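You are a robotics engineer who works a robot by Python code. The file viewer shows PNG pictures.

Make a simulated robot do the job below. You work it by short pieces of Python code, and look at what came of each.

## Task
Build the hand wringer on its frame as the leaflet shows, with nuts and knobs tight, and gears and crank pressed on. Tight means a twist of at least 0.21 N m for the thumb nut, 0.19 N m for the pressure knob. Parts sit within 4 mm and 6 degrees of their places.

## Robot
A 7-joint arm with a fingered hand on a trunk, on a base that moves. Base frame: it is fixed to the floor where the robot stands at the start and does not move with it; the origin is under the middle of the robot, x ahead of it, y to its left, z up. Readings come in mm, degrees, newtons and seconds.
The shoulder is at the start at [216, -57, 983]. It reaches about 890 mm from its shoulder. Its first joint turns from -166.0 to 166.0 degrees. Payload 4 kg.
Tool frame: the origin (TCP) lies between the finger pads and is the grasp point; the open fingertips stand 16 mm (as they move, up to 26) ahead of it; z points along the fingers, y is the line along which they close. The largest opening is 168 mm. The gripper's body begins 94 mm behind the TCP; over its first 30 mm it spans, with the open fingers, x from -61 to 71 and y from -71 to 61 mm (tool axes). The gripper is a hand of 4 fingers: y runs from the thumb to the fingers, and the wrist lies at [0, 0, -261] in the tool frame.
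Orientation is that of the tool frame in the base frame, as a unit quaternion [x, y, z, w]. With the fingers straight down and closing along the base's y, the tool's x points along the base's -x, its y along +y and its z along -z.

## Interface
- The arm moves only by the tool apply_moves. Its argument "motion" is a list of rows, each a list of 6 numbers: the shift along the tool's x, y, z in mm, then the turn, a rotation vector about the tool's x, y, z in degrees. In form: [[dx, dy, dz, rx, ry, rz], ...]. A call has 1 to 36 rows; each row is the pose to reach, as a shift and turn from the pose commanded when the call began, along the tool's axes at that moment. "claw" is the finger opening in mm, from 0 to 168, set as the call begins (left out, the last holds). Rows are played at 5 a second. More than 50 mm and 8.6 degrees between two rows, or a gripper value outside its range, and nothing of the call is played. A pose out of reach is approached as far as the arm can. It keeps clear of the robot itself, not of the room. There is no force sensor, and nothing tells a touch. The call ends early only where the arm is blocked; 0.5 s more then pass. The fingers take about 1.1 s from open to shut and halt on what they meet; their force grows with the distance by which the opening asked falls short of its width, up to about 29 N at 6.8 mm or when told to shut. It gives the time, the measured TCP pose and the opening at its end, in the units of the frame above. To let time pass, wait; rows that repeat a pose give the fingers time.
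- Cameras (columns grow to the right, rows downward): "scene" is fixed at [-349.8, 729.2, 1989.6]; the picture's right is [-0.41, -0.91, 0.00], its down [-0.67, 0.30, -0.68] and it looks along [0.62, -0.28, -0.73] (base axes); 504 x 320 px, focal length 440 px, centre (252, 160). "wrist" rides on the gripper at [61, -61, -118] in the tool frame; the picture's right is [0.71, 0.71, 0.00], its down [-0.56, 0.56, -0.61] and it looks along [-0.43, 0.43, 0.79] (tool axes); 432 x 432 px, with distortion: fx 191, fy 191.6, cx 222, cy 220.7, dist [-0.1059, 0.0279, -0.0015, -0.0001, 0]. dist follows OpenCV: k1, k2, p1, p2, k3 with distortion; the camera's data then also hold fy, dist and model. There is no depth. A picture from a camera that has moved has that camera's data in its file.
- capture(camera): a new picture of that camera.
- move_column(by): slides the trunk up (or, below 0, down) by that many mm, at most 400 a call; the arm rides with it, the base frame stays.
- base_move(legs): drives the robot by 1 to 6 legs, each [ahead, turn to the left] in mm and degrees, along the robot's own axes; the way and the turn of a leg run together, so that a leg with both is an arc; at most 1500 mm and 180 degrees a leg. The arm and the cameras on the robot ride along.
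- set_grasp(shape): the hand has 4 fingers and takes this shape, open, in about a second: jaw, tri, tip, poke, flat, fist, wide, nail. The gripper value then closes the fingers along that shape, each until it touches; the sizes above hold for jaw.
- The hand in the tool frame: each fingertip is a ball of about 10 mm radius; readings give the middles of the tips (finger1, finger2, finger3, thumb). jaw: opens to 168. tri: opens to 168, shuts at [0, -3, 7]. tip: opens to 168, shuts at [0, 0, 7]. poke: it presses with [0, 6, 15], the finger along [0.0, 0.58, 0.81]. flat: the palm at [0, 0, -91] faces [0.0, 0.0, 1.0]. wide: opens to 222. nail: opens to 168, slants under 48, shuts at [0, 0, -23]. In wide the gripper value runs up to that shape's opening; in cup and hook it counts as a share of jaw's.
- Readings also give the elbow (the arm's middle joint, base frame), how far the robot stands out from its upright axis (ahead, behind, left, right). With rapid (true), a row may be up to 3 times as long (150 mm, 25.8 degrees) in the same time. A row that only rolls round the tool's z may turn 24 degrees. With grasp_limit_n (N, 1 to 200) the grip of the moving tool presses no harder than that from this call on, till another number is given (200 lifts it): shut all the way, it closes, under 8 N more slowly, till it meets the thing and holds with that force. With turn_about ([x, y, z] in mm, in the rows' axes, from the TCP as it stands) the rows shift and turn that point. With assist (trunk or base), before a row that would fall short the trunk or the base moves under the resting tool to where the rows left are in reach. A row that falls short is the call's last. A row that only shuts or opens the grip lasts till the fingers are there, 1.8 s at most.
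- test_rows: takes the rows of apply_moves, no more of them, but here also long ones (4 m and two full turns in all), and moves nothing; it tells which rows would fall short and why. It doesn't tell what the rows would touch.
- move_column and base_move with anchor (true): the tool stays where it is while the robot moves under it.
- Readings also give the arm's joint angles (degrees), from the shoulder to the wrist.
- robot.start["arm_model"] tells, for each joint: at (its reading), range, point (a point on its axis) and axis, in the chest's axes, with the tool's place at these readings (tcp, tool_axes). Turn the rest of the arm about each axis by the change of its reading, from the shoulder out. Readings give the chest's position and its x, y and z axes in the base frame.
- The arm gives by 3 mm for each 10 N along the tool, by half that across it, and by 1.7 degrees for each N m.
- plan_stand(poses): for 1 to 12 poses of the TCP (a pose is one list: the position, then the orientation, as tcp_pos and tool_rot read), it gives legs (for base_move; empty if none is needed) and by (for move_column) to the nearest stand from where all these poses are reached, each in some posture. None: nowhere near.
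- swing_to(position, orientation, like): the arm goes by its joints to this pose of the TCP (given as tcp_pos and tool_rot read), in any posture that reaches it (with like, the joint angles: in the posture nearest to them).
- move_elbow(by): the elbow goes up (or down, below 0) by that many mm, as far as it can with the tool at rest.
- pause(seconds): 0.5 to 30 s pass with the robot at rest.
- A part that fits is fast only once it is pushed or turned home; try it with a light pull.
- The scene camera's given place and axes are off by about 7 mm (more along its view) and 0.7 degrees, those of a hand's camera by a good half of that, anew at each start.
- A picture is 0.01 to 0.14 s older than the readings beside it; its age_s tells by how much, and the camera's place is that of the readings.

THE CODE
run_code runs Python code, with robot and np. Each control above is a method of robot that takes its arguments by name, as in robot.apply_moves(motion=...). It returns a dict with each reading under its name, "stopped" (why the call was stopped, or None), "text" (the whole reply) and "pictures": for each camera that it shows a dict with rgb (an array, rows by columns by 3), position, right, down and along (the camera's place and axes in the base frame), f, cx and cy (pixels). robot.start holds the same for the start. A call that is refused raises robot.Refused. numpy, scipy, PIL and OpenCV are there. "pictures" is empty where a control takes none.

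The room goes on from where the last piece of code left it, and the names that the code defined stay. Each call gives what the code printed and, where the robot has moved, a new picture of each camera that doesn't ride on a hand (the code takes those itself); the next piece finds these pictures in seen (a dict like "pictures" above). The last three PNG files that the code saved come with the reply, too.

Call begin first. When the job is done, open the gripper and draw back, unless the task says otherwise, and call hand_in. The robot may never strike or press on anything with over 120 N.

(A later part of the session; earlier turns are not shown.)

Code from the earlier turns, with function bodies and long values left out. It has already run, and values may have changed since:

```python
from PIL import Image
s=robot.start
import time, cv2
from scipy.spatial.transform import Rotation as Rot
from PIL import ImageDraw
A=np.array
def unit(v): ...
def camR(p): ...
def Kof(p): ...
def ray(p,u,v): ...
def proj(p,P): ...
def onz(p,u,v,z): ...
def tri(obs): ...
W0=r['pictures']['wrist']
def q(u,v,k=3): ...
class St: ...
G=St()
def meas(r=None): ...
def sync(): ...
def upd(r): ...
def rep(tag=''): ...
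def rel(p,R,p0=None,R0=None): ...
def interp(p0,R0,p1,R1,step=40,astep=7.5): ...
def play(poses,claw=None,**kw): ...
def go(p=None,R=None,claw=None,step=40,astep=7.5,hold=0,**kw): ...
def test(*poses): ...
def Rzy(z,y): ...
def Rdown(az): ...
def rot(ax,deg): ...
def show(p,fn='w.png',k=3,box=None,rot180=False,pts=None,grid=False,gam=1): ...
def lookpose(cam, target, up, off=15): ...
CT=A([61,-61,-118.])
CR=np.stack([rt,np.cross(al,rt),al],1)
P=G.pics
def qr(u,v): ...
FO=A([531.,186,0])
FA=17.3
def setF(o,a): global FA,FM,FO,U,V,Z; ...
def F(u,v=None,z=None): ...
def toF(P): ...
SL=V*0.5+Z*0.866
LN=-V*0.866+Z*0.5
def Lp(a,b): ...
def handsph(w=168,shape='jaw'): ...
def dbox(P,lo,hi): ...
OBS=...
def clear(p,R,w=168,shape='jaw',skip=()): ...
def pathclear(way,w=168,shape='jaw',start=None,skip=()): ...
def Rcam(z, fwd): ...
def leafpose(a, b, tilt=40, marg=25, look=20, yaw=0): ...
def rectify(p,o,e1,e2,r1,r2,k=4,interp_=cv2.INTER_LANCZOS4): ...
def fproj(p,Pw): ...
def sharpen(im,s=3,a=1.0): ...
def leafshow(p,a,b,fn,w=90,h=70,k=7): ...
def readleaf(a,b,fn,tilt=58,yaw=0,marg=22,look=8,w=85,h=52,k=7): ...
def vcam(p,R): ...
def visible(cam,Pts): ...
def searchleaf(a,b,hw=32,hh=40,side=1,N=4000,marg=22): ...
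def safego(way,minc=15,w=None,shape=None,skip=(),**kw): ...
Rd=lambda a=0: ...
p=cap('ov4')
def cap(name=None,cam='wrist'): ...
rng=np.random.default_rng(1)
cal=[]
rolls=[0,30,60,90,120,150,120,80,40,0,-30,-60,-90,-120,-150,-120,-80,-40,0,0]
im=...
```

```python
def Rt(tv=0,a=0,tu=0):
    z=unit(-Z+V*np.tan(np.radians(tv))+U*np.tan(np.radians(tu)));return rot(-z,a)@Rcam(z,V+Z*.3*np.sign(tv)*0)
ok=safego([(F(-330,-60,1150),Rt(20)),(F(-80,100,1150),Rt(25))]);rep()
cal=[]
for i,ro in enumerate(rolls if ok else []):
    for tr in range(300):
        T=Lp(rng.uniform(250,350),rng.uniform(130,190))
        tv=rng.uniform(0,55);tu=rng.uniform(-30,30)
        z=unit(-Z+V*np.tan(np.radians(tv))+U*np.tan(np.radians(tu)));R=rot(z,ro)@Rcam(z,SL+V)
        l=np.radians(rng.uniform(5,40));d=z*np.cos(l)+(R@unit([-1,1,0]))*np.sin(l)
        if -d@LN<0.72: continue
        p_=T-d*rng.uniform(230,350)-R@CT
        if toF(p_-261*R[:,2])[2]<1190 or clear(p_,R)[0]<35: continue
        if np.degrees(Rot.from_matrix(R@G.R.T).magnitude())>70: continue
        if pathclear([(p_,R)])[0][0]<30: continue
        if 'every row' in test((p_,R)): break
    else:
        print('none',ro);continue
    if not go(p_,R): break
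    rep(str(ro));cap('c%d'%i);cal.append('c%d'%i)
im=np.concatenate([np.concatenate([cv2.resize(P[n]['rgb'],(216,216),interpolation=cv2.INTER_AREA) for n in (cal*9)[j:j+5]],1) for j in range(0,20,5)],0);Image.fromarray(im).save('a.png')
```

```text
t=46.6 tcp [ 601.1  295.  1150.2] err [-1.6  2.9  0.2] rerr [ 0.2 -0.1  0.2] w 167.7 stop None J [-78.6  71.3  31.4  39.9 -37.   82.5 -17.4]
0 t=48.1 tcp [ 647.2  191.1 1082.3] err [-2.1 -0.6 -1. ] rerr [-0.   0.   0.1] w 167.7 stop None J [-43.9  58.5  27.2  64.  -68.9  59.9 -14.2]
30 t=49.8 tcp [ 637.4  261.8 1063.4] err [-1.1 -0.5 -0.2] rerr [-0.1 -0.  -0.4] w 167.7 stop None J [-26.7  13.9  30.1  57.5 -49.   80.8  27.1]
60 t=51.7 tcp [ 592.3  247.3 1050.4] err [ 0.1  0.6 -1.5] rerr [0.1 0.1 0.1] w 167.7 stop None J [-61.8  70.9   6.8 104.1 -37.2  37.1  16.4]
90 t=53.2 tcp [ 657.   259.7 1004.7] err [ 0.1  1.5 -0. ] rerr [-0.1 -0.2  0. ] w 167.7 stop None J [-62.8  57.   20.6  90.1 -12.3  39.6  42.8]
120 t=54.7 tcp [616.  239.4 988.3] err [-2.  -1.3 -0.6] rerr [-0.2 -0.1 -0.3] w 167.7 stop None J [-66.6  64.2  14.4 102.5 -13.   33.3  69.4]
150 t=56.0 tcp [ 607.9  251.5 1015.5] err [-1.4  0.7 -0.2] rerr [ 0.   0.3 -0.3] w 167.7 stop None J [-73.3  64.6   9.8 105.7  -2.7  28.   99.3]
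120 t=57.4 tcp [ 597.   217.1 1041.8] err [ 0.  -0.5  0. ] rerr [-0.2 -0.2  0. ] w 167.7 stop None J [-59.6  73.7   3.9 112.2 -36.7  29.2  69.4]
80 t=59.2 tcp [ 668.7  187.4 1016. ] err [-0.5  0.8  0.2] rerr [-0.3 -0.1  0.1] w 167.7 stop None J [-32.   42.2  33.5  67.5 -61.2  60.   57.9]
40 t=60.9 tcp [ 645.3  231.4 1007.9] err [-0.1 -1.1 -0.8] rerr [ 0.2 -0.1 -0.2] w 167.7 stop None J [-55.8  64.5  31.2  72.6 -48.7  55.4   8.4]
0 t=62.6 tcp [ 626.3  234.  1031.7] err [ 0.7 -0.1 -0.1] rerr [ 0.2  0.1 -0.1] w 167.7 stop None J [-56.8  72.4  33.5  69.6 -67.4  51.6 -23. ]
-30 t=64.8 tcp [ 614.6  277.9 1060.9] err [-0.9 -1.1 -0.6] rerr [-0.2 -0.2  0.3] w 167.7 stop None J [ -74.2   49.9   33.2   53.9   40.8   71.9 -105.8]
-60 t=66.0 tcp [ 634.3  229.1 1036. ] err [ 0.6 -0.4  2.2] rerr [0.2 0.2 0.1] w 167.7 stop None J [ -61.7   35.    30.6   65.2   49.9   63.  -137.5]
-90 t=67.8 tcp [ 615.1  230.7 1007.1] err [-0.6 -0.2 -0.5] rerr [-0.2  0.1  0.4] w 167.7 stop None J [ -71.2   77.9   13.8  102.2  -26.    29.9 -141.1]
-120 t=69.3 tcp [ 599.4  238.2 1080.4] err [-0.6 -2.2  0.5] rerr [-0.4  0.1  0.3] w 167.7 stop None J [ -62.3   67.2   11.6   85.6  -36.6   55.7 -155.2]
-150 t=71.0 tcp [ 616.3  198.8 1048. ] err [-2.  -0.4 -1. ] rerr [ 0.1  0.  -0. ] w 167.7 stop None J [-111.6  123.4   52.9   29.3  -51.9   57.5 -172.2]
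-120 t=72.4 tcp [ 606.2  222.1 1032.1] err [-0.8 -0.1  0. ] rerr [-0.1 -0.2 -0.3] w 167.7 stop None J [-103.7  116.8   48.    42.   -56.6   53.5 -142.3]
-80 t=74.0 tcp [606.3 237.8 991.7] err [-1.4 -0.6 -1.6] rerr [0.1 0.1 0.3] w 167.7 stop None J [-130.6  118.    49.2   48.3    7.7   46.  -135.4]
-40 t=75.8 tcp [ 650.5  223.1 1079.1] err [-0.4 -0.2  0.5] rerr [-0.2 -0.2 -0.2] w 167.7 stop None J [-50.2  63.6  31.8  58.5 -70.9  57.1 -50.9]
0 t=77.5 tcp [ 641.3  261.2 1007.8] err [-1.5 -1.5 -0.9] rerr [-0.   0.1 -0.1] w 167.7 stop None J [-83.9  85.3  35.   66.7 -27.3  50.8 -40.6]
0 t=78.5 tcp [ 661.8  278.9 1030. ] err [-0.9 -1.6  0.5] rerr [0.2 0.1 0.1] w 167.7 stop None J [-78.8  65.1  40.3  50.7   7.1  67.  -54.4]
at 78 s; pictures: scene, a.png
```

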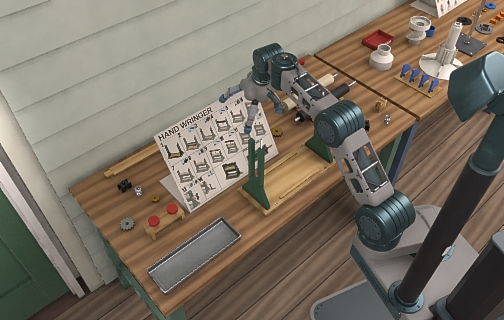

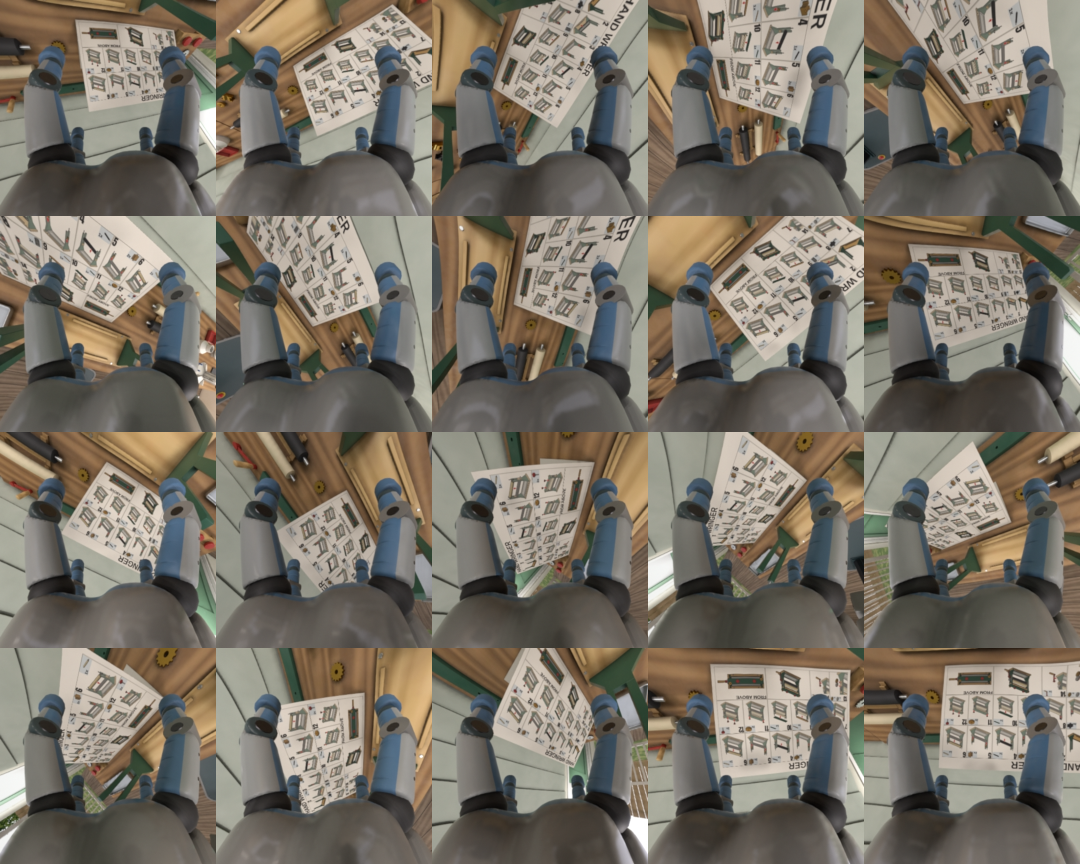

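```python
from scipy.optimize import least_squares
MASK2=np.zeros((432,432),np.uint8)
cv2.fillPoly(MASK2,[A([(3,3),(428,3),(428,160),(385,135),(372,95),(345,86),(315,98),(312,130),(322,170),(307,280),(303,250),(277,250),(277,298),(172,298),(170,250),(138,250),(124,165),(133,115),(125,92),(100,86),(72,100),(60,140),(40,170),(3,170)])],1)
def rectg(p,k=2):
    d=dict(p);g=rectify(p,Lp(0,0),U,SL,(100,440),(-10,310),k)
    d['rgb']=MASK2*255;m=rectify(d,Lp(0,0),U,SL,(100,440),(-10,310),k,cv2.INTER_NEAREST)
    return cv2.GaussianBlur(cv2.cvtColor(g,cv2.COLOR_RGB2GRAY).astype(np.float32),(0,0),1.5),m>0
ref,refm=rectg(P['c19'])
cs=cv2.goodFeaturesToTrack(ref,120,0.03,22,mask=cv2.erode(refm.astype(np.uint8),np.ones((57,57))),blockSize=15)[:,0].astype(int)
cs=[c for c in cs if 100+c[0]/2<408 and 15<310-c[1]/2<285 and c[0]>60 and c[1]>60 and c[1]<580]
def subpk(r):
    j,i=np.unravel_index(r.argmax(),r.shape)
    if not(0<i<r.shape[1]-1 and 0<j<r.shape[0]-1): return None
    dx=(r[j,i-1]-r[j,i+1])/(2*(r[j,i-1]-2*r[j,i]+r[j,i+1]));dy=(r[j-1,i]-r[j+1,i])/(2*(r[j-1,i]-2*r[j,i]+r[j+1,i]))
    return i+dx,j+dy,r[j,i]
names=cal+['L1','L352_137','L352_55','L250_137','L225_55','L250_222']
obs=[]
for ii,n in enumerate(names):
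    g,m=rectg(P[n]);h=26;sr=26;c0=0
    for j,(x,y) in enumerate(cs):
        r_=cv2.matchTemplate(g[y-h-sr:y+h+sr+1,x-h-sr:x+h+sr+1],ref[y-h:y+h+1,x-h:x+h+1],cv2.TM_CCOEFF_NORMED);k=subpk(r_)
        if k is None or k[2]<0.88: continue
        xx,yy=x+k[0]-sr,y+k[1]-sr
        if not m[int(yy)-h:int(yy)+h,int(xx)-h:int(xx)+h].all(): continue
        obs.append((ii,j,*fproj(P[n],Lp(100+xx/2,310-yy/2))[0]));c0+=1
    print(c0,end=' ')
obs=A(obs);print(len(cs))
def BA(src='tool',sp=0.9,sr=0.17):
    nI=len(names);X0=A([Lp(100+x/2,310-y/2) for x,y in cs])
    base=[P[n].get(src,P[n]['tool']) for n in names]
    def res(x,out=False):
        ct=CT0+x[:3];cr=Rot.from_rotvec(np.radians(x[3:6])).as_matrix()@CR0;d=x[6:6+6*nI].reshape(-1,6);Xs=X0+x[6+6*nI:].reshape(-1,3);R_=[]
        for i in range(nI):
            o=obs[obs[:,0]==i]
            if not len(o): continue
            p=base[i][0]+d[i,:3];R=Rot.from_rotvec(np.radians(d[i,3:])).as_matrix()@base[i][1];C=R@cr
            cam=dict(W0);cam.update(position=p+R@ct,right=C[:,0],down=C[:,1],along=C[:,2])
            e=(fproj(cam,Xs[o[:,1].astype(int)])-o[:,2:]).ravel()/0.15;R_.append(e/np.sqrt(np.sqrt(1+(e/2)**2)))
        R_=np.concatenate(R_)
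        if out: return R_,d,Xs,ct,cr
        return np.concatenate([R_,(d[:,:3]/sp).ravel(),(d[:,3:]/sr).ravel(),x[6+6*nI:]/50])
    so=least_squares(res,np.zeros(6+6*nI+3*len(cs)),method='lm');e,d,Xs,ct,cr=res(so.x,True)
    cov=np.linalg.inv(so.jac.T@so.jac)
    print(src,'he',so.x[:6].round(2).tolist(),'sd',np.sqrt(np.diag(cov)[:6]).round(2).tolist(),'px',(e.std()*.15).round(3),'pose rms',d[:20].std(0).round(2).tolist())
    return so.x,d,Xs,ct,cr
CT0,CR0=CT.copy(),CR.copy()
b1=BA('tool');b2=BA('cmd')
```

```text
106 104 106 103 89 99 104 99 101 98 104 104 104 106 99 105 101 103 106 106 34 65 66 62 78 20 106
tool he [-2.38, 1.16, 2.38, -0.09, -0.07, -0.05] sd [0.28, 0.27, 0.73, 0.04, 0.04, 0.11] px 0.077 pose rms [0.6, 0.59, 0.57, 0.08, 0.09, 0.1]
cmd he [-2.55, 1.04, 3.4, -0.17, -0.08, -0.09] sd [0.28, 0.27, 0.73, 0.04, 0.04, 0.11] px 0.077 pose rms [0.57, 0.62, 0.43, 0.12, 0.16, 0.22]
at 78 s; pictures: none, as the robot has not moved
```

```python
CT=CT0+A([-2.45,1.1,2.7]);CR=Rot.from_rotvec(np.radians([-0.11,-0.07,-0.06])).as_matrix()@CR0
def fix(p,wc=0.5):
    pm,Rm=p['tool']
    if 'cmd' in p and np.linalg.norm(p['cmd'][0]-pm)<4:
        pc,Rc=p['cmd'];pm=pm*(1-wc)+(pc+OFF)*wc
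        Rm=Rot.from_rotvec(0.25*Rot.from_matrix(Rc@Rm.T).as_rotvec()).as_matrix()@Rm
    C=Rm@CR;p.update(position=pm+Rm@CT,right=C[:,0],down=C[:,1],along=C[:,2]);p['est']=(pm,Rm);return p
OFF=np.mean([P[n]['tool'][0]-P[n]['cmd'][0] for n in cal],0);print('OFF',OFF.round(2).tolist())
for n in P: fix(P[n])
_cap=cap
def cap(name=None,cam='wrist'):
    p=_cap(name,cam)
    return fix(p) if cam=='wrist' else p
def toolcam(p=None):
    d=dict(p or W0);d.update(position=CT,right=CR[:,0],down=CR[:,1],along=CR[:,2]);return d
def spherepts(cam,c,r,n=24):
    d=unit(A(c)-cam['position']);e1=unit(np.cross(d,[.3,.2,1]));e2=np.cross(d,e1)
    return fproj(cam,A([c+r*(np.cos(t)*e1+np.sin(t)*e2) for t in np.linspace(0,2*np.pi,n,endpoint=False)]))
tc=toolcam(P['c19']);pts_=np.concatenate([spherepts(tc,A(c),10,12) for c in G.last['fingertips']])
tc['rgb']=np.median([P[n]['rgb'] for n in cal],0).astype(np.uint8)
show(tc,'a.png',k=4,box=(60,70,390,310),pts=pts_);print(G.last['fingertips'])
Xs=b1[2];c=Xs.mean(0);n_=np.linalg.svd(Xs-c)[2][2];print(toF(c),n_@FM*100,(c-Lp(0,0))@LN)
```

```text
OFF [-0.75, -0.43, -0.25]
[[92.5, -0.7, 7.3], [-0.1, 93.0, 7.4], [-92.5, -0.7, 6.9], [-0.3, -93.2, 6.9]]
[-62.  190.4 878.5] [  0.1  86.6 -50. ] 0.6073014410014821
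at 78 s; pictures: a.png
```

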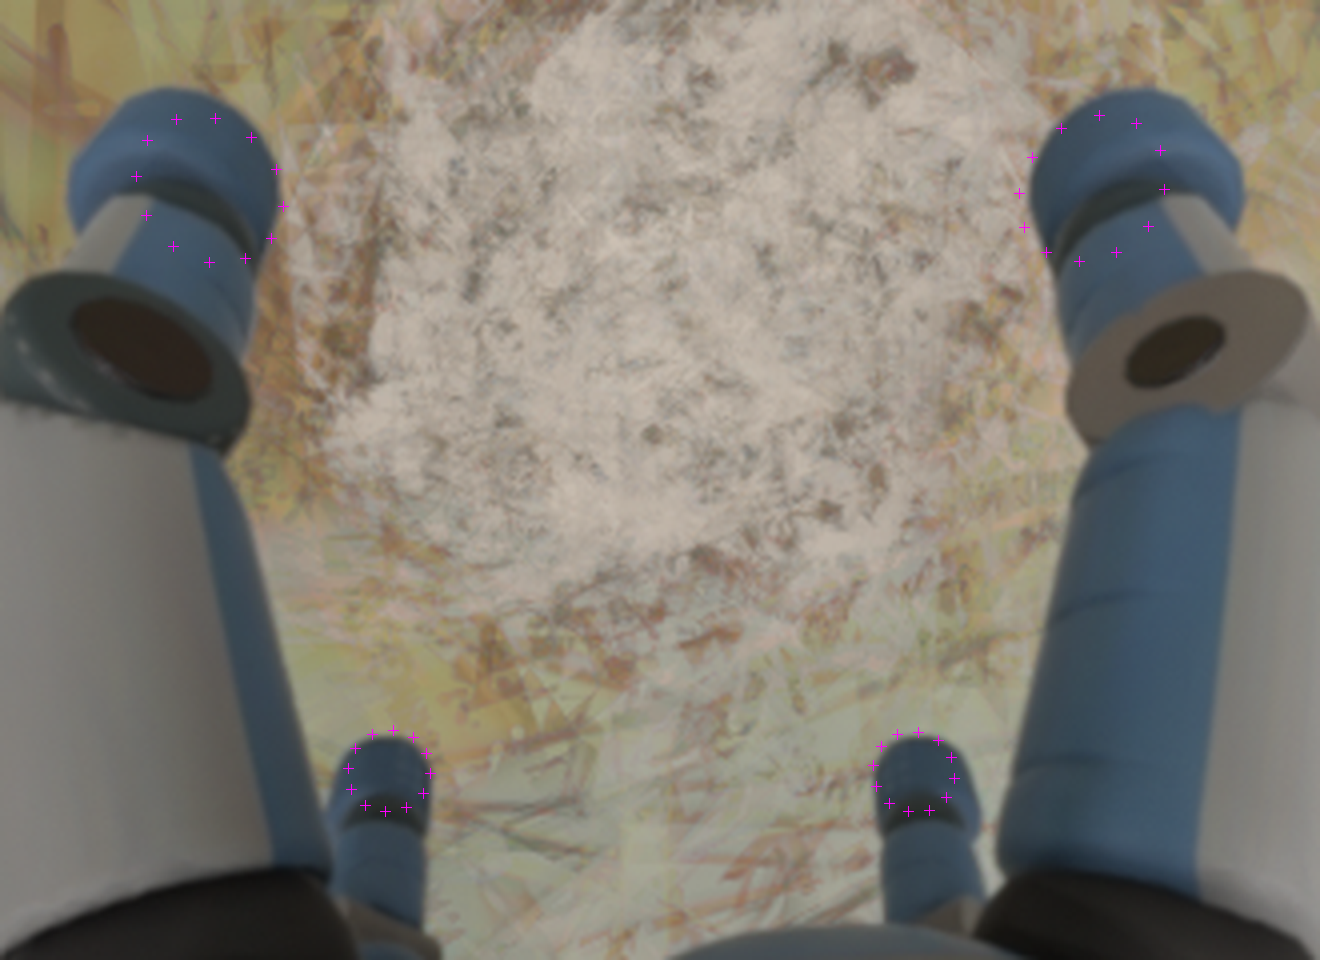

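```python
def Fv(v): return FM@A(v,float)
def viewpose(T,d,D,fwd,look=25):
    # T frame coords; d viewing direction (frame); fwd: direction in which the picture's 'down' (toward the palm) points
    d=unit(Fv(d));f=Fv(fwd);f=unit(f-d*(f@d));l=np.radians(look)
    z=d*np.cos(l)-f*np.sin(l);R=Rcam(z,f*np.cos(l)+d*np.sin(l))
    return F(T)-d*D-R@CT,R
def info(*ps):
    for p_,R in ps: print(toF(p_),'z',R[:,2]@FM*100,clear(p_,R),test((p_,R))[:70].replace('\n',' '))
v1=viewpose([158,0,960],[1,0,-0.8],250,[0,0,1],25)
v2=viewpose([158,0,1030],[0.5,0.5,-1],200,[1,1,0],18)
v3=viewpose([158,0,1030],[0,0.3,-1],190,[0,1,0],10)
v4=viewpose([158,0,960],[-1,0.2,-0.8],250,[0,0,1],25)
info(v1,v2,v3,v4)
```

```text
[  89.    1. 1050.] z [ 44.4  -0.  -89.6] (np.float64(18.5), 'postR') every row is in reach fingertips at the last pose, as now bent (base f
[ 156.4   -0.2 1108.1] z [ 21.   21.  -95.5] (np.float64(44.5), 'postR') every row is in reach fingertips at the last pose, as now bent (base f
[ 157.    42.  1107.2] z [ -0.   11.7 -99.3] (np.float64(47.3), 'postR') every row is in reach fingertips at the last pose, as now bent (base f
[ 226.3  -14.6 1049.3] z [-44.3   8.9 -89.2] (np.float64(17.3), 'postR') would fall short: row 1 (row 1: joint 5 at its end (1 is at the should
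at 78 s; pictures: scene
```

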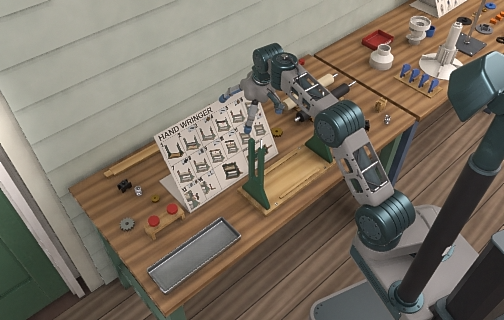

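```python
def crop_at(p,T,half,size):
    u,v=fproj(p,F(T))[0];return (int(u-half),int(v-half),int(u+half),int(v+half))
def vrect(p,T,half,size=600,up=None,sharp=0.8):
    # virtual pinhole camera at p's place, looking at T (frame coords); half = half width in mm at T
    Tw=F(T);d=unit(Tw-p['position']);upv=Fv(up) if up is not None else (Z if abs(d[2])<0.93 else V)
    dn=-upv;dn=unit(dn-d*(dn@d));rt=np.cross(dn,d);D=np.linalg.norm(Tw-p['position']);k=size/2/half
    im=rectify(p,Tw,rt,-dn,(-half+.5/k,half),(-half,half-.5/k),k)[:size,:size]
    if sharp: im=sharpen(im,k*D/200,sharp)
    return dict(rgb=im,position=p['position'],right=rt,down=dn,along=d,f=D*k,cx=size/2-.5,cy=size/2-.5)
def draw(c,lines=(),pts=(),col=(255,0,255),gam=0.8,label=None):
    im=Image.fromarray((255*(c['rgb']/255.)**gam).astype(np.uint8));d=ImageDraw.Draw(im)
    for L in lines:
        uv=fproj(c,A([F(x) for x in L]));d.line([tuple(x) for x in uv],fill=col)
    for x in pts:
        u,v=fproj(c,F(x))[0];d.line([u-4,v,u+4,v],fill=col);d.line([u,v-4,u,v+4],fill=col)
    if label: d.text((3,3),label,fill='yellow')
    return A(im)
def save(ims,fn='a.png',cols=None):
    cols=cols or len(ims);ims=list(ims)
    while len(ims)%cols: ims.append(ims[0]*0)
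    Image.fromarray(np.concatenate([np.concatenate(ims[i:i+cols],1) for i in range(0,len(ims),cols)],0)).save(fn)
if safego([(G.p+Z*70,G.R),(v1[0]+Z*50-U*20,v1[1]),(v1[0]-U*8,v1[1])]): cap('pR1');rep()
if safego([(G.p+Z*50,G.R),v2]): cap('pR2');rep()
if safego([v3]): cap('pR3');rep()
C1=vrect(P['pR1'],[158,0,960],110,700);C2=vrect(P['pR2'],[158,0,1010],70,700);C3=vrect(P['pR3'],[158,0,1030],50,700)
save([draw(C1),draw(C2)],'a.png');save([draw(C3)],'b.png')
```

```text
NOT MOVED [(np.float64(50.6), 'postL'), (np.float64(44.2), 'postR'), (np.float64(18.8), 'postR')] would fall short: row 2, 3 (row 2: joint 5 at its end (1 is at the shoulder); short by 68.0 mm and 32.0 degrees; another posture of the arm reaches the last pose; with assist the robot looks for a place from which the rows are in reach)
fingertips at the last pose, as now bent (base frame): [[602.0, 181.0, 1014.0], [637.0, 69.0, 1073.0], [511.0, 30.0, 1073.0], [476.0, 142.0, 1014.0]]
 t=81.5 tcp [ 574.1   38.7 1108.1] err [-3.2  2.1  0. ] rerr [-0.1 -0.1 -0.2] w 167.7 stop None J [-70.   75.9  20.9  62.7  33.5  78.3 -57. ]
 t=83.2 tcp [ 617.8   47.3 1107.2] err [-0.  -1.3 -0. ] rerr [ 0.1 -0.   0.1] w 167.7 stop None J [-57.   67.7  38.4  33.   14.5 103.  -87.1]
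Traceback (most recent call last):
  File "code22", line 26, in <module>
    C1=vrect(P['pR1'],[158,0,960],110,700);C2=vrect(P['pR2'],[158,0,1010],70,700);C3=vrect(P['pR3'],[158,0,1030],50,700)
             ~^^^^^^^
KeyError: 'pR1'
at 83 s; pictures: scene
```

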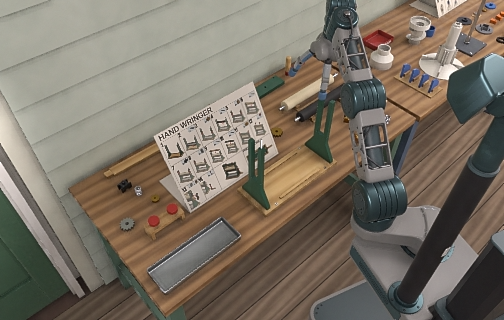

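```python
v1=viewpose([158,0,965],[1,0.25,-0.9],265,[0,0,1],25)
if safego([(v1[0]+Z*40,v1[1]),v1]): cap('pR1');rep()
C2=vrect(P['pR2'],[158,0,1010],70,600);C3=vrect(P['pR3'],[158,0,1030],50,600)
save([draw(C2),draw(C3)],'a.png')
if 'pR1' in P: C1=vrect(P['pR1'],[158,0,940],130,800);save([draw(C1)],'b.png')
```

```text
t=86.5 tcp [ 539.3   98.4 1067.7] err [ 0.2 -2.5 -0.1] rerr [-0.3 -0.1 -0.1] w 167.7 stop None J [-98.2 103.4  55.7   8.9 -62.7 111.8  66.8]
at 87 s; pictures: scene, a.png, b.png
```

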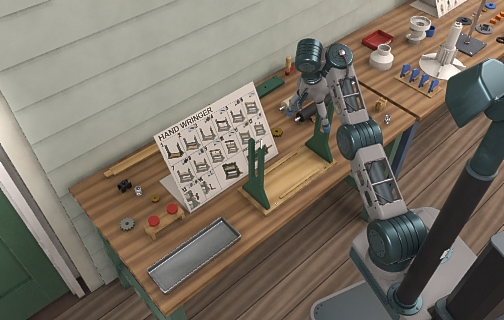

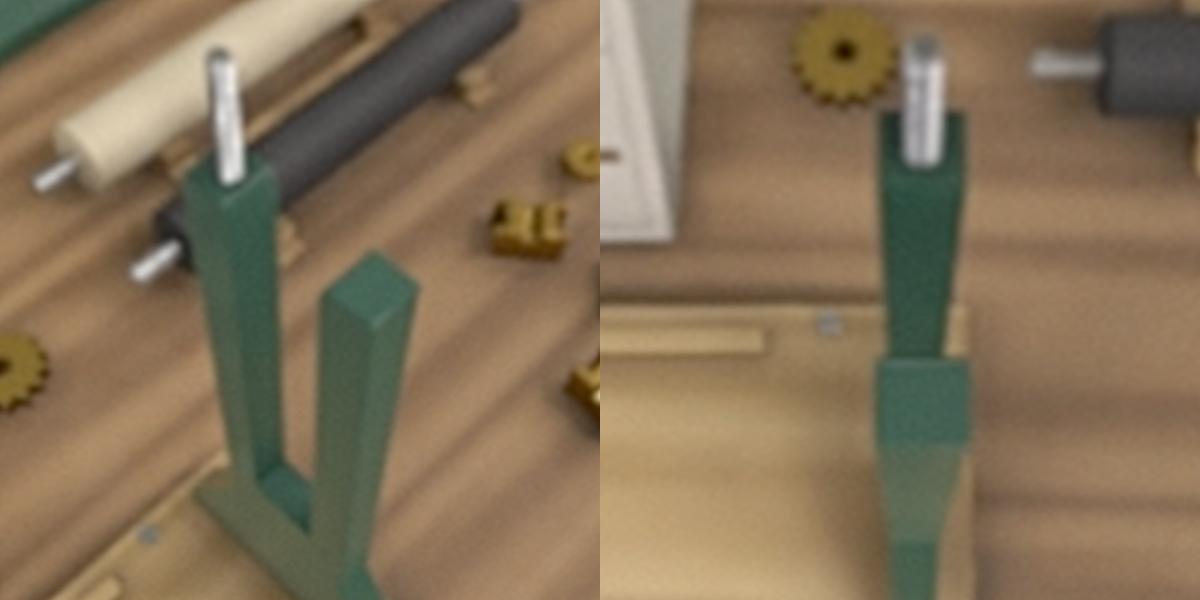

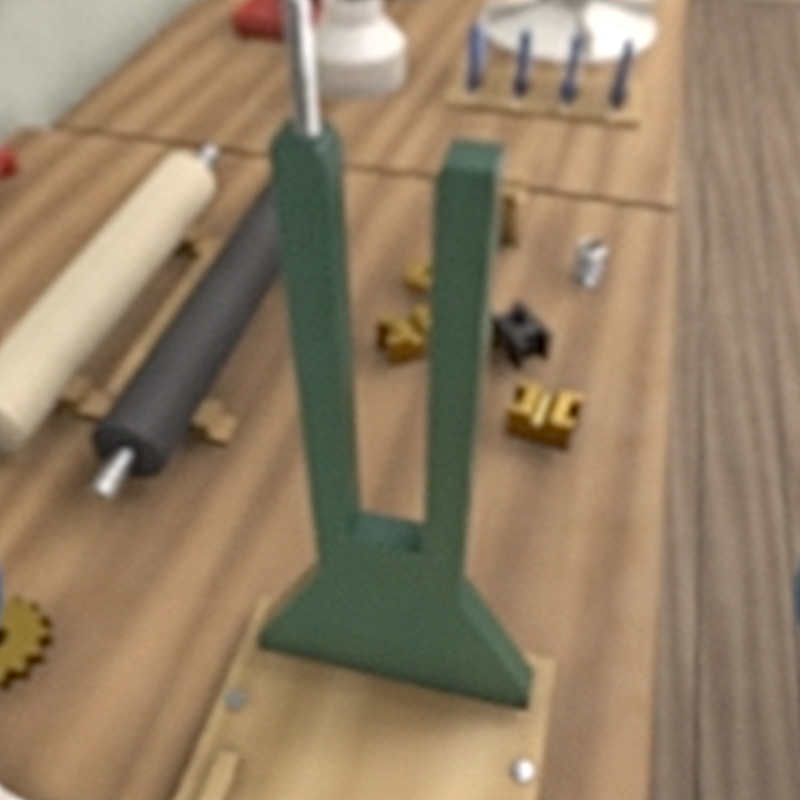

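```python
def T3(name,*o):
    x,e=tri(o);print(name,toF(x),e);return toF(x)
T3('U+V+',(C1,453,143),(C2,377,252),(C3,369,360))
T3('U+V-',(C1,503,146),(C2,420,287),(C3,371,443))
T3('U-V-',(C1,498,178),(C2,376,320),(C3,276,443))
T3('U-V+',(C1,446,173),(C2,330,288),(C3,277,360))
T3('stud top',(C2,220,55),(C3,324,48))
T3('stud base',(C1,310,128),(C2,232,178),(C3,323,150))
T3('slot U-V+',(C1,350,537),(C2,257,483))
T3('slot U+V+',(C1,362,514),(C2,284,459))
T3('foot V+',(C1,261,643),(C2,194,492))
T3('screw',(C1,236,699),(C2,149,534),(C3,230,324))
def onplane(c,u,v,ax,val):
    o,d=ray(c,u,v);o=toF(o);d=d@FM;return o+d*(val-o[ax])/d[ax]
for uv in[(350,537),(420,550),(318,562),(462,600),(528,708),(261,643),(437,185),(329,165)]: print(uv,onplane(C1,*uv,0,151))
```

```text
U+V+ [ 170.2  -10.7 1026.6] [0.9 0.9 1.2]
U+V- [ 169.9  -24.1 1027.5] [0.6 0.5 0.5]
U-V- [ 155.2  -24.3 1028. ] [2.1 2.2 1.2]
U-V+ [ 155.1  -11.1 1027.3] [2.1 1.5 1.6]
stud top [ 161.9   26.4 1065.6] [0.5 0.5]
stud base [ 162.    25.8 1029.7] [0.8 0.7 1.3]
slot U-V+ [156.5  20.4 860.7] [0.8 0.8]
slot U+V+ [171.2  20.5 857.3] [1.5 1.5]
foot V+ [157.   70.9 756.4] [1.5 1.5]
screw [127.9  72.3 754.3] [1.2 0.6 0.9]
(350, 537) [151.   17.7 868.2]
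(420, 550) [151.   -9.7 869.3]
(318, 562) [151.   32.1 846.5]
(462, 600) [151.  -27.2 841.7]
(528, 708) [151.  -61.4 765.9]
(261, 643) [151.   65.9 767.5]
(437, 185) [ 151.   -11.4 1024.7]
(329, 165) [ 151.    16.6 1026.3]
at 87 s; pictures: none, as the robot has not moved
```

```python
def swing(p,R,like=None):
    k={} if like is None else {'like':[float(x) for x in like]}
    r=upd(robot.swing_to(position=[float(x) for x in p],orientation=[float(x) for x in Rot.from_matrix(R).as_quat()],**k))
    G.p,G.R=A(p,float),R
    return r
w1=viewpose([-158,0,965],[-1,0.45,-0.9],275,[0,0,1],25)
w2=viewpose([-158,0,1030],[-0.4,0.6,-1],200,[-1,1,0],18)
w3=viewpose([-158,0,1030],[0,0.45,-1],190,[0,1,0],10)
ok=safego([(G.p+Z*60,G.R),(F(0,20,1120),Rt(15))]);rep()
r=upd(robot.move_elbow(by=100));rep();print(toF(r['elbow']))
info(w1,w2,w3)
if safego([w3]): cap('pL3');rep()
if safego([w2]): cap('pL2');rep()
if safego([(w1[0]+Z*40,w1[1]),w1]): cap('pL1');rep()
D1=vrect(P['pL1'],[-158,0,940],130,800);D2=vrect(P['pL2'],[-158,0,1020],50,600);D3=vrect(P['pL3'],[-158,0,1030],50,600)
save([draw(D2),draw(D3)],'a.png');save([draw(D1)],'b.png')
```

```text
t=90.1 tcp [ 548.5  191.3 1121.1] err [-1.6 -0.6  1.1] rerr [-0.   0.2  0.2] w 167.7 stop None J [-64.3  72.1  19.5  59.3 -70.1  83.5   0.4]
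 t=91.7 tcp [ 550.   190.4 1120.5] err [-0.1 -1.5  0.5] rerr [-0.   0.2 -0.1] w 167.7 stop None J [-53.7  51.6   3.1  82.8 -20.5  79.1 -39.5]
[ -48.3 -324.8 1315.5]
[ -78.9  -36.7 1071.7] z [-39.4  17.7 -90.2] (np.float64(30.8), 'postL') every row is in reach fingertips at the last pose, as now bent (base f
[-165.8   -9.  1107.2] z [-11.2  30.1 -94.7] (np.float64(49.5), 'postL') every row is in reach fingertips at the last pose, as now bent (base f
[-159.    31.6 1112.1] z [  0.   24.6 -96.9] (np.float64(47.0), 'postL') every row is in reach fingertips at the last pose, as now bent (base f
NOT MOVED [(np.float64(8.5), 'postL')] every row is in reach
fingertips at the last pose, as now bent (base frame): [[435.0, 391.0, 1089.0], [556.0, 429.0, 1121.0], [595.0, 303.0, 1121.0], [474.0, 265.0, 1089.0]]
 t=93.6 tcp [ 471.   340.8 1106.4] err [-2.1 -0.8 -0.8] rerr [-0.1 -0.2  0.2] w 167.7 stop None J [-69.8  48.2  -0.9  91.5 -15.   70.7 -72.2]
 t=95.7 tcp [ 472.4  249.3 1071.3] err [-0.2 -1.1 -0.4] rerr [ 0.1 -0.1 -0.2] w 167.7 stop None J [-35.2  41.2  -4.9 106.8 -65.9  61.6 -70.6]
Traceback (most recent call last):
  File "code25", line 16, in <module>
    D1=vrect(P['pL1'],[-158,0,940],130,800);D2=vrect(P['pL2'],[-158,0,1020],50,600);D3=vrect(P['pL3'],[-158,0,1030],50,600)
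                                                                                             ~^^^^^^^
KeyError: 'pL3'
at 96 s; pictures: scene
```

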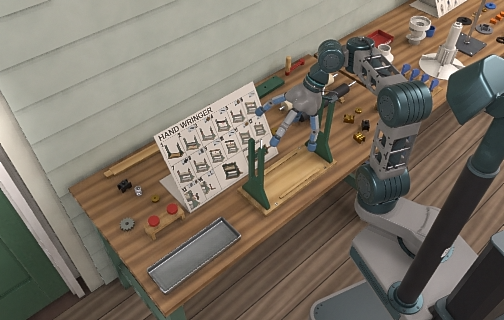

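```python
if safego([(G.p+Z*70,G.R),(w3[0]+Z*30,w3[1]),w3]): cap('pL3');rep()
D1=vrect(P['pL1'],[-158,0,940],130,800);D2=vrect(P['pL2'],[-158,0,1020],50,600);D3=vrect(P['pL3'],[-158,0,1030],50,600)
save([draw(D2),draw(D3)],'a.png');save([draw(D1)],'b.png')
```

```text
t=100.5 tcp [ 514.1  347.7 1113. ] err [0.2 0.6 0.9] rerr [-0.1 -0.1 -0.1] w 167.7 stop None J [-93.9  75.5  32.9  41.9 -21.4  91.1 -22.5]
at 101 s; pictures: scene, a.png, b.png
```

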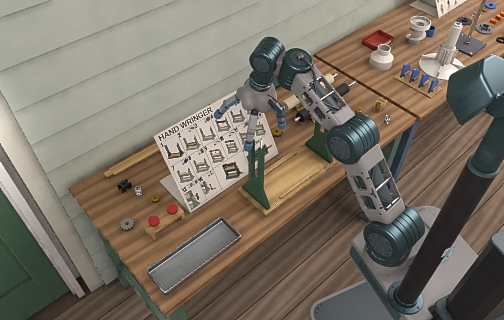

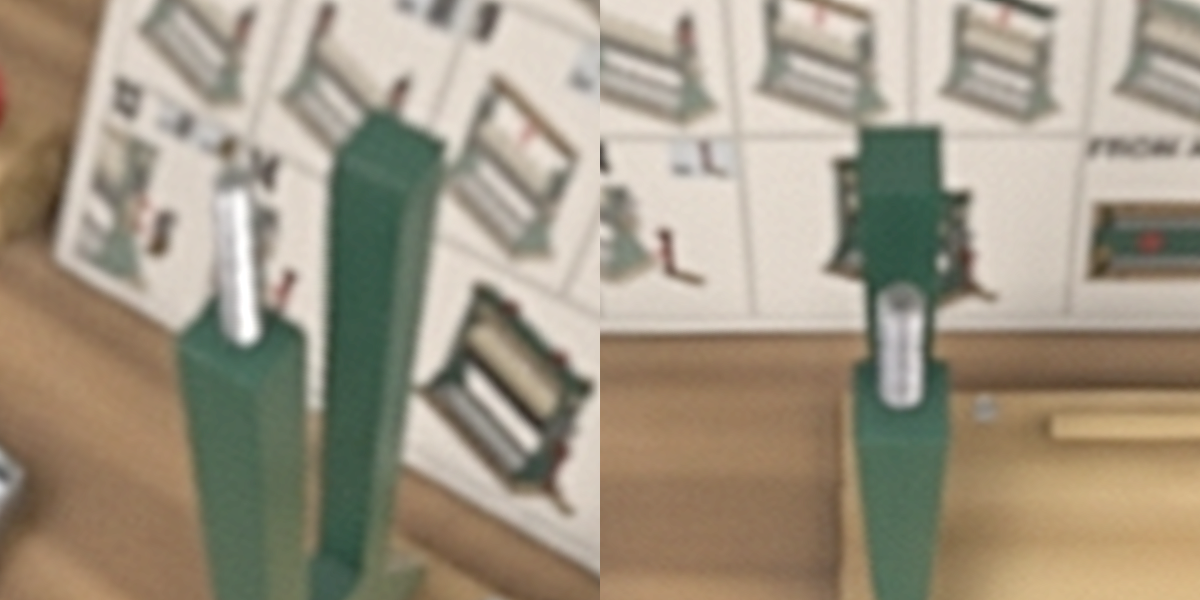

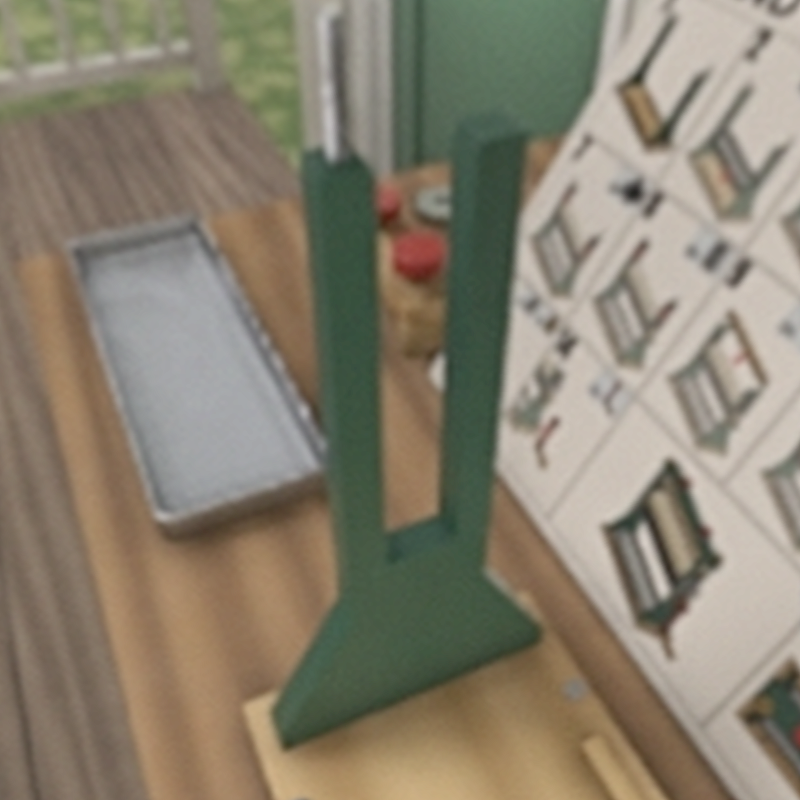

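```python
T3('L stud top',(D1,330,12),(D2,233,178),(D3,302,298))
T3('L stud base',(D1,338,155),(D2,243,335),(D3,301,394))
T3('L back U-V+',(D2,385,110),(D3,260,127))
T3('L back U+V+',(D2,446,145),(D3,341,127))
from scipy.ndimage import map_coordinates
from scipy.spatial import ConvexHull
def boxv(lo,hi): return A([[x,y,z] for x in(lo[0],hi[0]) for y in(lo[1],hi[1]) for z in(lo[2],hi[2])],float)
def boxl(lo,hi,M=np.eye(3),o=np.zeros(3)):
    v=boxv(lo,hi)@M.T+o;return [v[[i,j]] for i in range(8) for j in range(i) if bin(i^j).count('1')==1]
def green(p):
    f=p['rgb'].astype(np.float32);return np.clip((f[...,1]-f[...,0])/(f.sum(2)+30)*8,-.3,.6)
def edgefit(views,model,x0,prior,chan=None,iters=4,rng_=4,thr=0.05,verbose=True):
    # model(x,view)-> list of (A,B) 3D segments in base coords; finds the strongest colour edge across each and fits x
    x=A(x0,float);x0=x.copy()
    ims=[(chan(p) if chan else p['rgb'].astype(np.float32)/255) for p in views]
    ims=[im if im.ndim==3 else im[...,None] for im in ims]
    def samp(x,i):
        S=model(x,views[i]);return fproj(views[i],S[:,0]),fproj(views[i],S[:,1])
    for it in range(iters):
        T=[];rr=rng_ if it<iters-2 else 1.8;ts=np.arange(-rr,rr+.01,.2)
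        for i,p in enumerate(views):
            a,b=samp(x,i);t=b-a;t/=np.linalg.norm(t,axis=1)[:,None]+1e-9;n=np.stack([-t[:,1],t[:,0]],1)
            g=0
            for c in range(ims[i].shape[2]):
                acc=0
                for s_ in(-1,0,1):
                    for sg in(1,-1):
                        q_=a[:,None]+n[:,None]*(ts[None,:,None]+sg*.6)+t[:,None]*s_
                        acc=acc+sg*map_coordinates(ims[i][...,c],[q_[...,1],q_[...,0]],order=3,mode='nearest')
                g=g+(acc/3)**2
            g=np.sqrt(g);j=(g*np.exp(-(ts/rr)**2*.3)).argmax(1);gm=g[np.arange(len(j)),j]
            ok=(gm>thr)&(j>0)&(j<len(ts)-1)
            ii=np.clip(np.round(a).astype(int),0,431);ok&=p.get('mask',MASK2)[ii[:,1],ii[:,0]]>0
            T.append((ok,a+n*ts[j][:,None],n))
        def res(x):
            o=[(((samp(x,i)[0]-T[i][1])*T[i][2]).sum(1))[T[i][0]] for i in range(len(views))]
            return np.concatenate(o+[(x-x0)/A(prior,float)*.3])
        so=least_squares(res,x,loss='cauchy',f_scale=0.4,diff_step=None);x=so.x
    if verbose: print('n',[int(t[0].sum()) for t in T],'med',np.median(abs(so.fun)).round(2),'x',x.round(2).tolist())
    return x
def seg(a,b,n):
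    a=A(a,float);b=A(b,float);t=((np.arange(n)+.5)/n)[:,None];m=a+(b-a)*t;return np.stack([m,m+unit(b-a)*.5],1)
def frame_model(x,p):
    u0,v0,an,h,t,s_,w,zt=x;c=toF(p['position']);M=rot([0,0,1],an);S=[]
    sg=1 if p is P['pR1'] or p is P['pR2'] or p is P['pR3'] else -1
    for k in(-1,1):
        cs_=A([[sg*h+i*t/2,k*(s_+j*w)] for i in(-1,1) for j in(0,1)]);c0=A([sg*h,k*(s_+w/2)])
        nom=A([[sg*159.5+i*7+2.5,5+k*(13.5+j*15)] for i in(-1,1) for j in(0,1)]);dd=nom-c[:2];dm=dd.mean(0)
        ang=np.arctan2(dm[0]*dd[:,1]-dm[1]*dd[:,0],dd@dm)
        for q_ in(cs_[ang.argmax()],cs_[ang.argmin()]): S.append(seg([*q_,880],[*q_,zt-8],25))
    S=np.concatenate(S);return FO+(S@M.T+[u0,v0,0])@FM.T
vs=[P[n] for n in('pR1','pR2','pR3','pL1','pL2','pL3')]
xf=edgefit(vs,frame_model,[2.5,5,0,159.5,14,13.5,15,1028],[10,10,2,10,5,5,5,.01],iters=5)
def frame_lines(x):
    u0,v0,an,h,t,s_,w,zt=x;L=[]
    for sg in(-1,1):
        for k in(-1,1): L+=boxl([sg*h-t/2,k*s_,860],[sg*h+t/2,k*(s_+w),zt],rot([0,0,1],an),A([u0,v0,0]))
    return L
L=frame_lines(xf)
save([draw(c,L) for c in(C2,C3,D2,D3)],'a.png',2)
```

```text
L stud top [-158.   -16.2 1065.9] [1.1 0.9 0.3]
L stud base [-157.7  -16.7 1030.5] [0.3 0.4 0.1]
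L back U-V+ [-164.5   35.8 1029. ] [1.1 1.1]
L back U+V+ [-150.3   33.  1031.8] [0.4 0.4]
n [95, 93, 66, 94, 92, 72] med 0.19 x [1.87, 4.79, -0.06, 159.71, 15.0, 14.5, 14.58, 1028.0]
at 101 s; pictures: a.png
```

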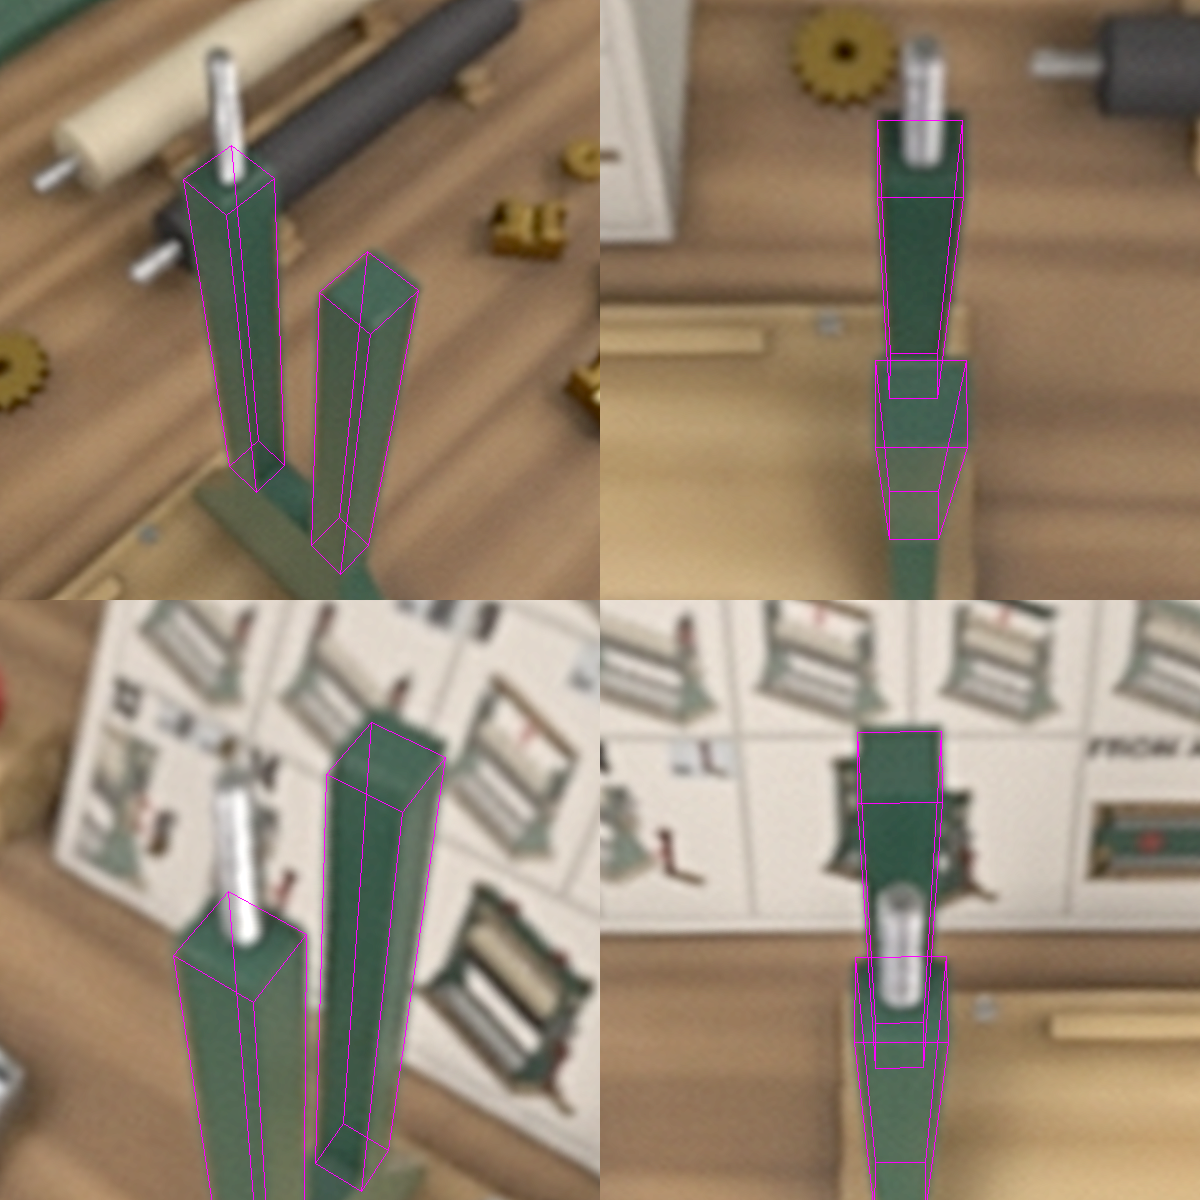

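```python
L00=Lp(0,0)
def Lp(a,b): return L00+a*U+b*SL
setF(F(1.9,4.8,0),17.26)
OBS.update({'postL':([-168,-30,740],[-152,30,1031]),'postR':([152,-30,740],[168,30,1031]),'studL':([-164,-26,1030],[-156,-17,1067]),'studR':([156,17,1030],[164,26,1067]),'footL':([-168,-68,740],[-152,68,830]),'footR':([152,-68,740],[168,68,830]),'base':([-182,-76,700],[182,76,760]),'rollers':([200,170,700],[600,330,800])})
def ortho(p,c,half,z,k=6,sharp=0.7):
    hu,hv=(half,half) if np.isscalar(half) else half
    im=rectify(p,F(c[0],c[1],z),U,V,(-hu,hu),(-hv,hv),k)
    if sharp: im=sharpen(im,k*1.2,sharp)
    im=Image.fromarray((255*(im/255.)**.8).astype(np.uint8));d=ImageDraw.Draw(im);g=10 if max(hu,hv)<=60 else (20 if max(hu,hv)<=150 else 50)
    for u in np.arange(np.ceil((c[0]-hu)/g)*g,c[0]+hu,g):
        X_=(u-c[0]+hu)*k;d.text((X_+2,2),'%d'%u,fill='yellow')
        for v in np.arange(np.ceil((c[1]-hv)/g)*g,c[1]+hv,g):
            Y_=(c[1]+hv-v)*k;d.ellipse([X_-1,Y_-1,X_+1,Y_+1],fill='cyan')
    for v in np.arange(np.ceil((c[1]-hv)/g)*g,c[1]+hv,g): d.text((2,(c[1]+hv-v)*k-5),'%d'%v,fill='yellow')
    return A(im)
ok=safego([(G.p+Z*30,G.R),(F(100,-40,1150),Rt(15)),(F(380,-40,1100),Rt(5)),(F(430,-10,900),Rt(0))]);rep()
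if ok:
    p=cap('r1');show(p,'a.png',rot180=True,k=2.5)
    save([ortho(p,(430,20),(150,130),750,4)],'b.png')
```

```text
NOT MOVED [(np.float64(58.0), 'studL'), (np.float64(48.2), 'studL'), (np.float64(52.4), 'studR'), (np.float64(135.8), 'rollers')] would fall short: row 3, 4 (row 3: the arm can't take that pose from this posture; short by 166.0 mm and 6.0 degrees; another posture of the arm reaches the last pose; with assist the robot looks for a place from which the rows are in reach)
fingertips at the last pose, as now bent (base frame): [[571.0, -185.0, 893.0], [697.0, -146.0, 893.0], [736.0, -272.0, 893.0], [610.0, -311.0, 893.0]]
 t=100.5 tcp [ 514.1  347.7 1113. ] err [0.2 0.6 0.9] rerr [-0.1 -0.1 -0.1] w 167.7 stop None J [-93.9  75.5  32.9  41.9 -21.4  91.1 -22.5]
at 101 s; pictures: scene
```

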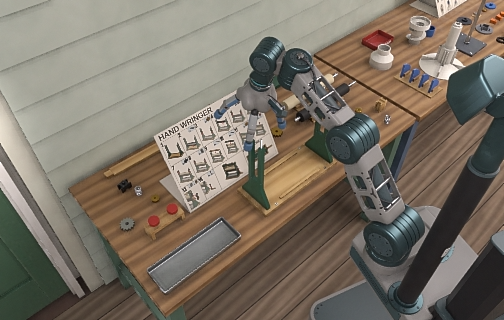

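```python
AM=s['arm_model'];JAT=A(AM['at']);JP=A(AM['point']);JA=A([unit(a) for a in AM['axis']]);JR=A(AM['range'])
def chest(r=None):
    r=r or G.last;return A(r['chest position'],float),A(r['chest axes'],float).T
def fk(qd,ch=None):
    cp,cR=ch or chest();R=cR.copy();t=cp.copy();pts=[];ax=[]
    for i in range(7):
        pts.append(R@JP[i]+t);ax.append(R@JA[i])
        a=np.radians(qd[i]-JAT[i]);k=JA[i];K=A([[0,-k[2],k[1]],[k[2],0,-k[0]],[-k[1],k[0],0]]);Ri=np.eye(3)+np.sin(a)*K+(1-np.cos(a))*K@K
        t=t+R@(JP[i]-Ri@JP[i]);R=R@Ri
    return R@A(AM['tcp'])+t,R@A(AM['tool_axes']).T,A(pts),A(ax)
def ik(p,R,q0=None,ch=None,pref=None,marg=4):
    q0=A(G.last['joint angles'] if q0 is None else q0,float);lo,hi=JR[:,0]+marg,JR[:,1]-marg
    def res(x):
        a,b,_,_=fk(x,ch);r=[a-p,np.degrees(Rot.from_matrix(b@R.T).as_rotvec())*4]
        r.append(A([x[1]*.004,x[4]*.004]) if pref is None else (x-pref)*.004)
        return np.concatenate(r)
    so=least_squares(res,np.clip(q0,lo+.1,hi-.1),bounds=(lo,hi),max_nfev=60);return so.x,np.linalg.norm(so.fun[:6])
def bestik(p,R,ch=None):
    ch=ch or chest();d=ch[1].T@(p-ch[0])-[60,0,0];az=-np.degrees(np.arctan2(d[1],d[0]));o=[]
    for j7 in(-120,0,120):
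        o.append(ik(p,R,[az,0,25,80,0,60,j7],ch))
    return min(o,key=lambda t:t[1]+abs(t[0][6])*1e-3)
a,b,pts_,_=fk(G.last['joint angles']);print(a-meas()[0],np.degrees(Rot.from_matrix(b@meas()[1].T).as_rotvec()),pts_[3],G.last['elbow'])
for w_ in[(F(100,-40,1150),Rt(15)),(F(380,-40,1100),Rt(5)),(F(430,-10,900),Rt(0)),(F(500,30,760),Rt(0)),(F(160,0,1040),Rt(0)),(F(-160,0,1040),Rt(0)),(F(380,200,780),Rt(0))]: print(bestik(*w_))
```

```text
[-0.2  0.2 -0.7] [0.  0.1 0. ] [ 212.8  220.8 1256.7] [212.0, 222.4, 1257.3]
(array([  4.6, -18.5, -13.9,  94.4,  -9. ,  84.5, -39.3]), np.float64(0.0008545112757613759))
(array([  25.7,  -13.5,   21.8,   60.2,   34.1,   94.4, -108.4]), np.float64(0.003656670853290763))
(array([ 21.1,  -0. ,  38.8,  73.9,  -0. ,  67.3, -83.3]), np.float64(8.977951271966664e-08))
(array([ 23.5,  -0. ,  76.8,  32.4,  -0. ,  70.8, -85.7]), np.float64(1.3494881673344762e-07))
(array([  7.9, -16.6,   8.5,  90.4,  -0. ,  81. , -53.6]), np.float64(0.004823431565715999))
(array([-38.3,   0. ,  12.3,  85.7,   0. ,  82.1, -24. ]), np.float64(3.9152738233781965e-07))
(array([  8.7,   0. ,  84. ,  15. ,  -0. ,  72.5, -70.9]), np.float64(45.97494598243432))
at 101 s; pictures: none, as the robot has not moved
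```

```python
ok=safego([(G.p+Z*30,G.R),(F(0,-120,1160),Rt(15))]);rep()
qq,e=bestik(F(100,-150,1160),Rt(15));print(qq,e)
swing(F(100,-150,1160),Rt(15),qq);rep()
ok=safego([(F(380,-80,1080),Rt(5)),(F(430,-10,900),Rt(0))]);rep()
if ok:
    p=cap('r1');show(p,'a.png',rot180=True,k=2.5)
    save([ortho(p,(430,20),(150,130),750,4)],'b.png')
```

```text
t=102.9 tcp [ 420.   150.1 1158.6] err [-1.6  0.1 -1.4] rerr [ 0.  -0.1  0.2] w 167.7 stop None J [-22.    4.  -32.2 106.6 -14.9  90.5 -29.5]
[  4.6 -21.8 -35.8 108.2   1.3  92.5 -46.4] 0.01033131762557459
 t=104.4 tcp [ 422.4   46.6 1160.8] err [-0.2  1.   0.8] rerr [0.  0.1 0.3] w 167.7 stop None J [  6.2 -24.  -35.3 108.   -0.3  92.4 -44.4]
 t=108.7 tcp [ 652.  -229.1  900.4] err [-2.2 -1.1  0.4] rerr [0.1 0.1 0.2] w 167.7 stop None J [ 19.    3.   38.7  74.4  -0.3  67.1 -84.1]
at 109 s; pictures: scene, a.png, b.png
```

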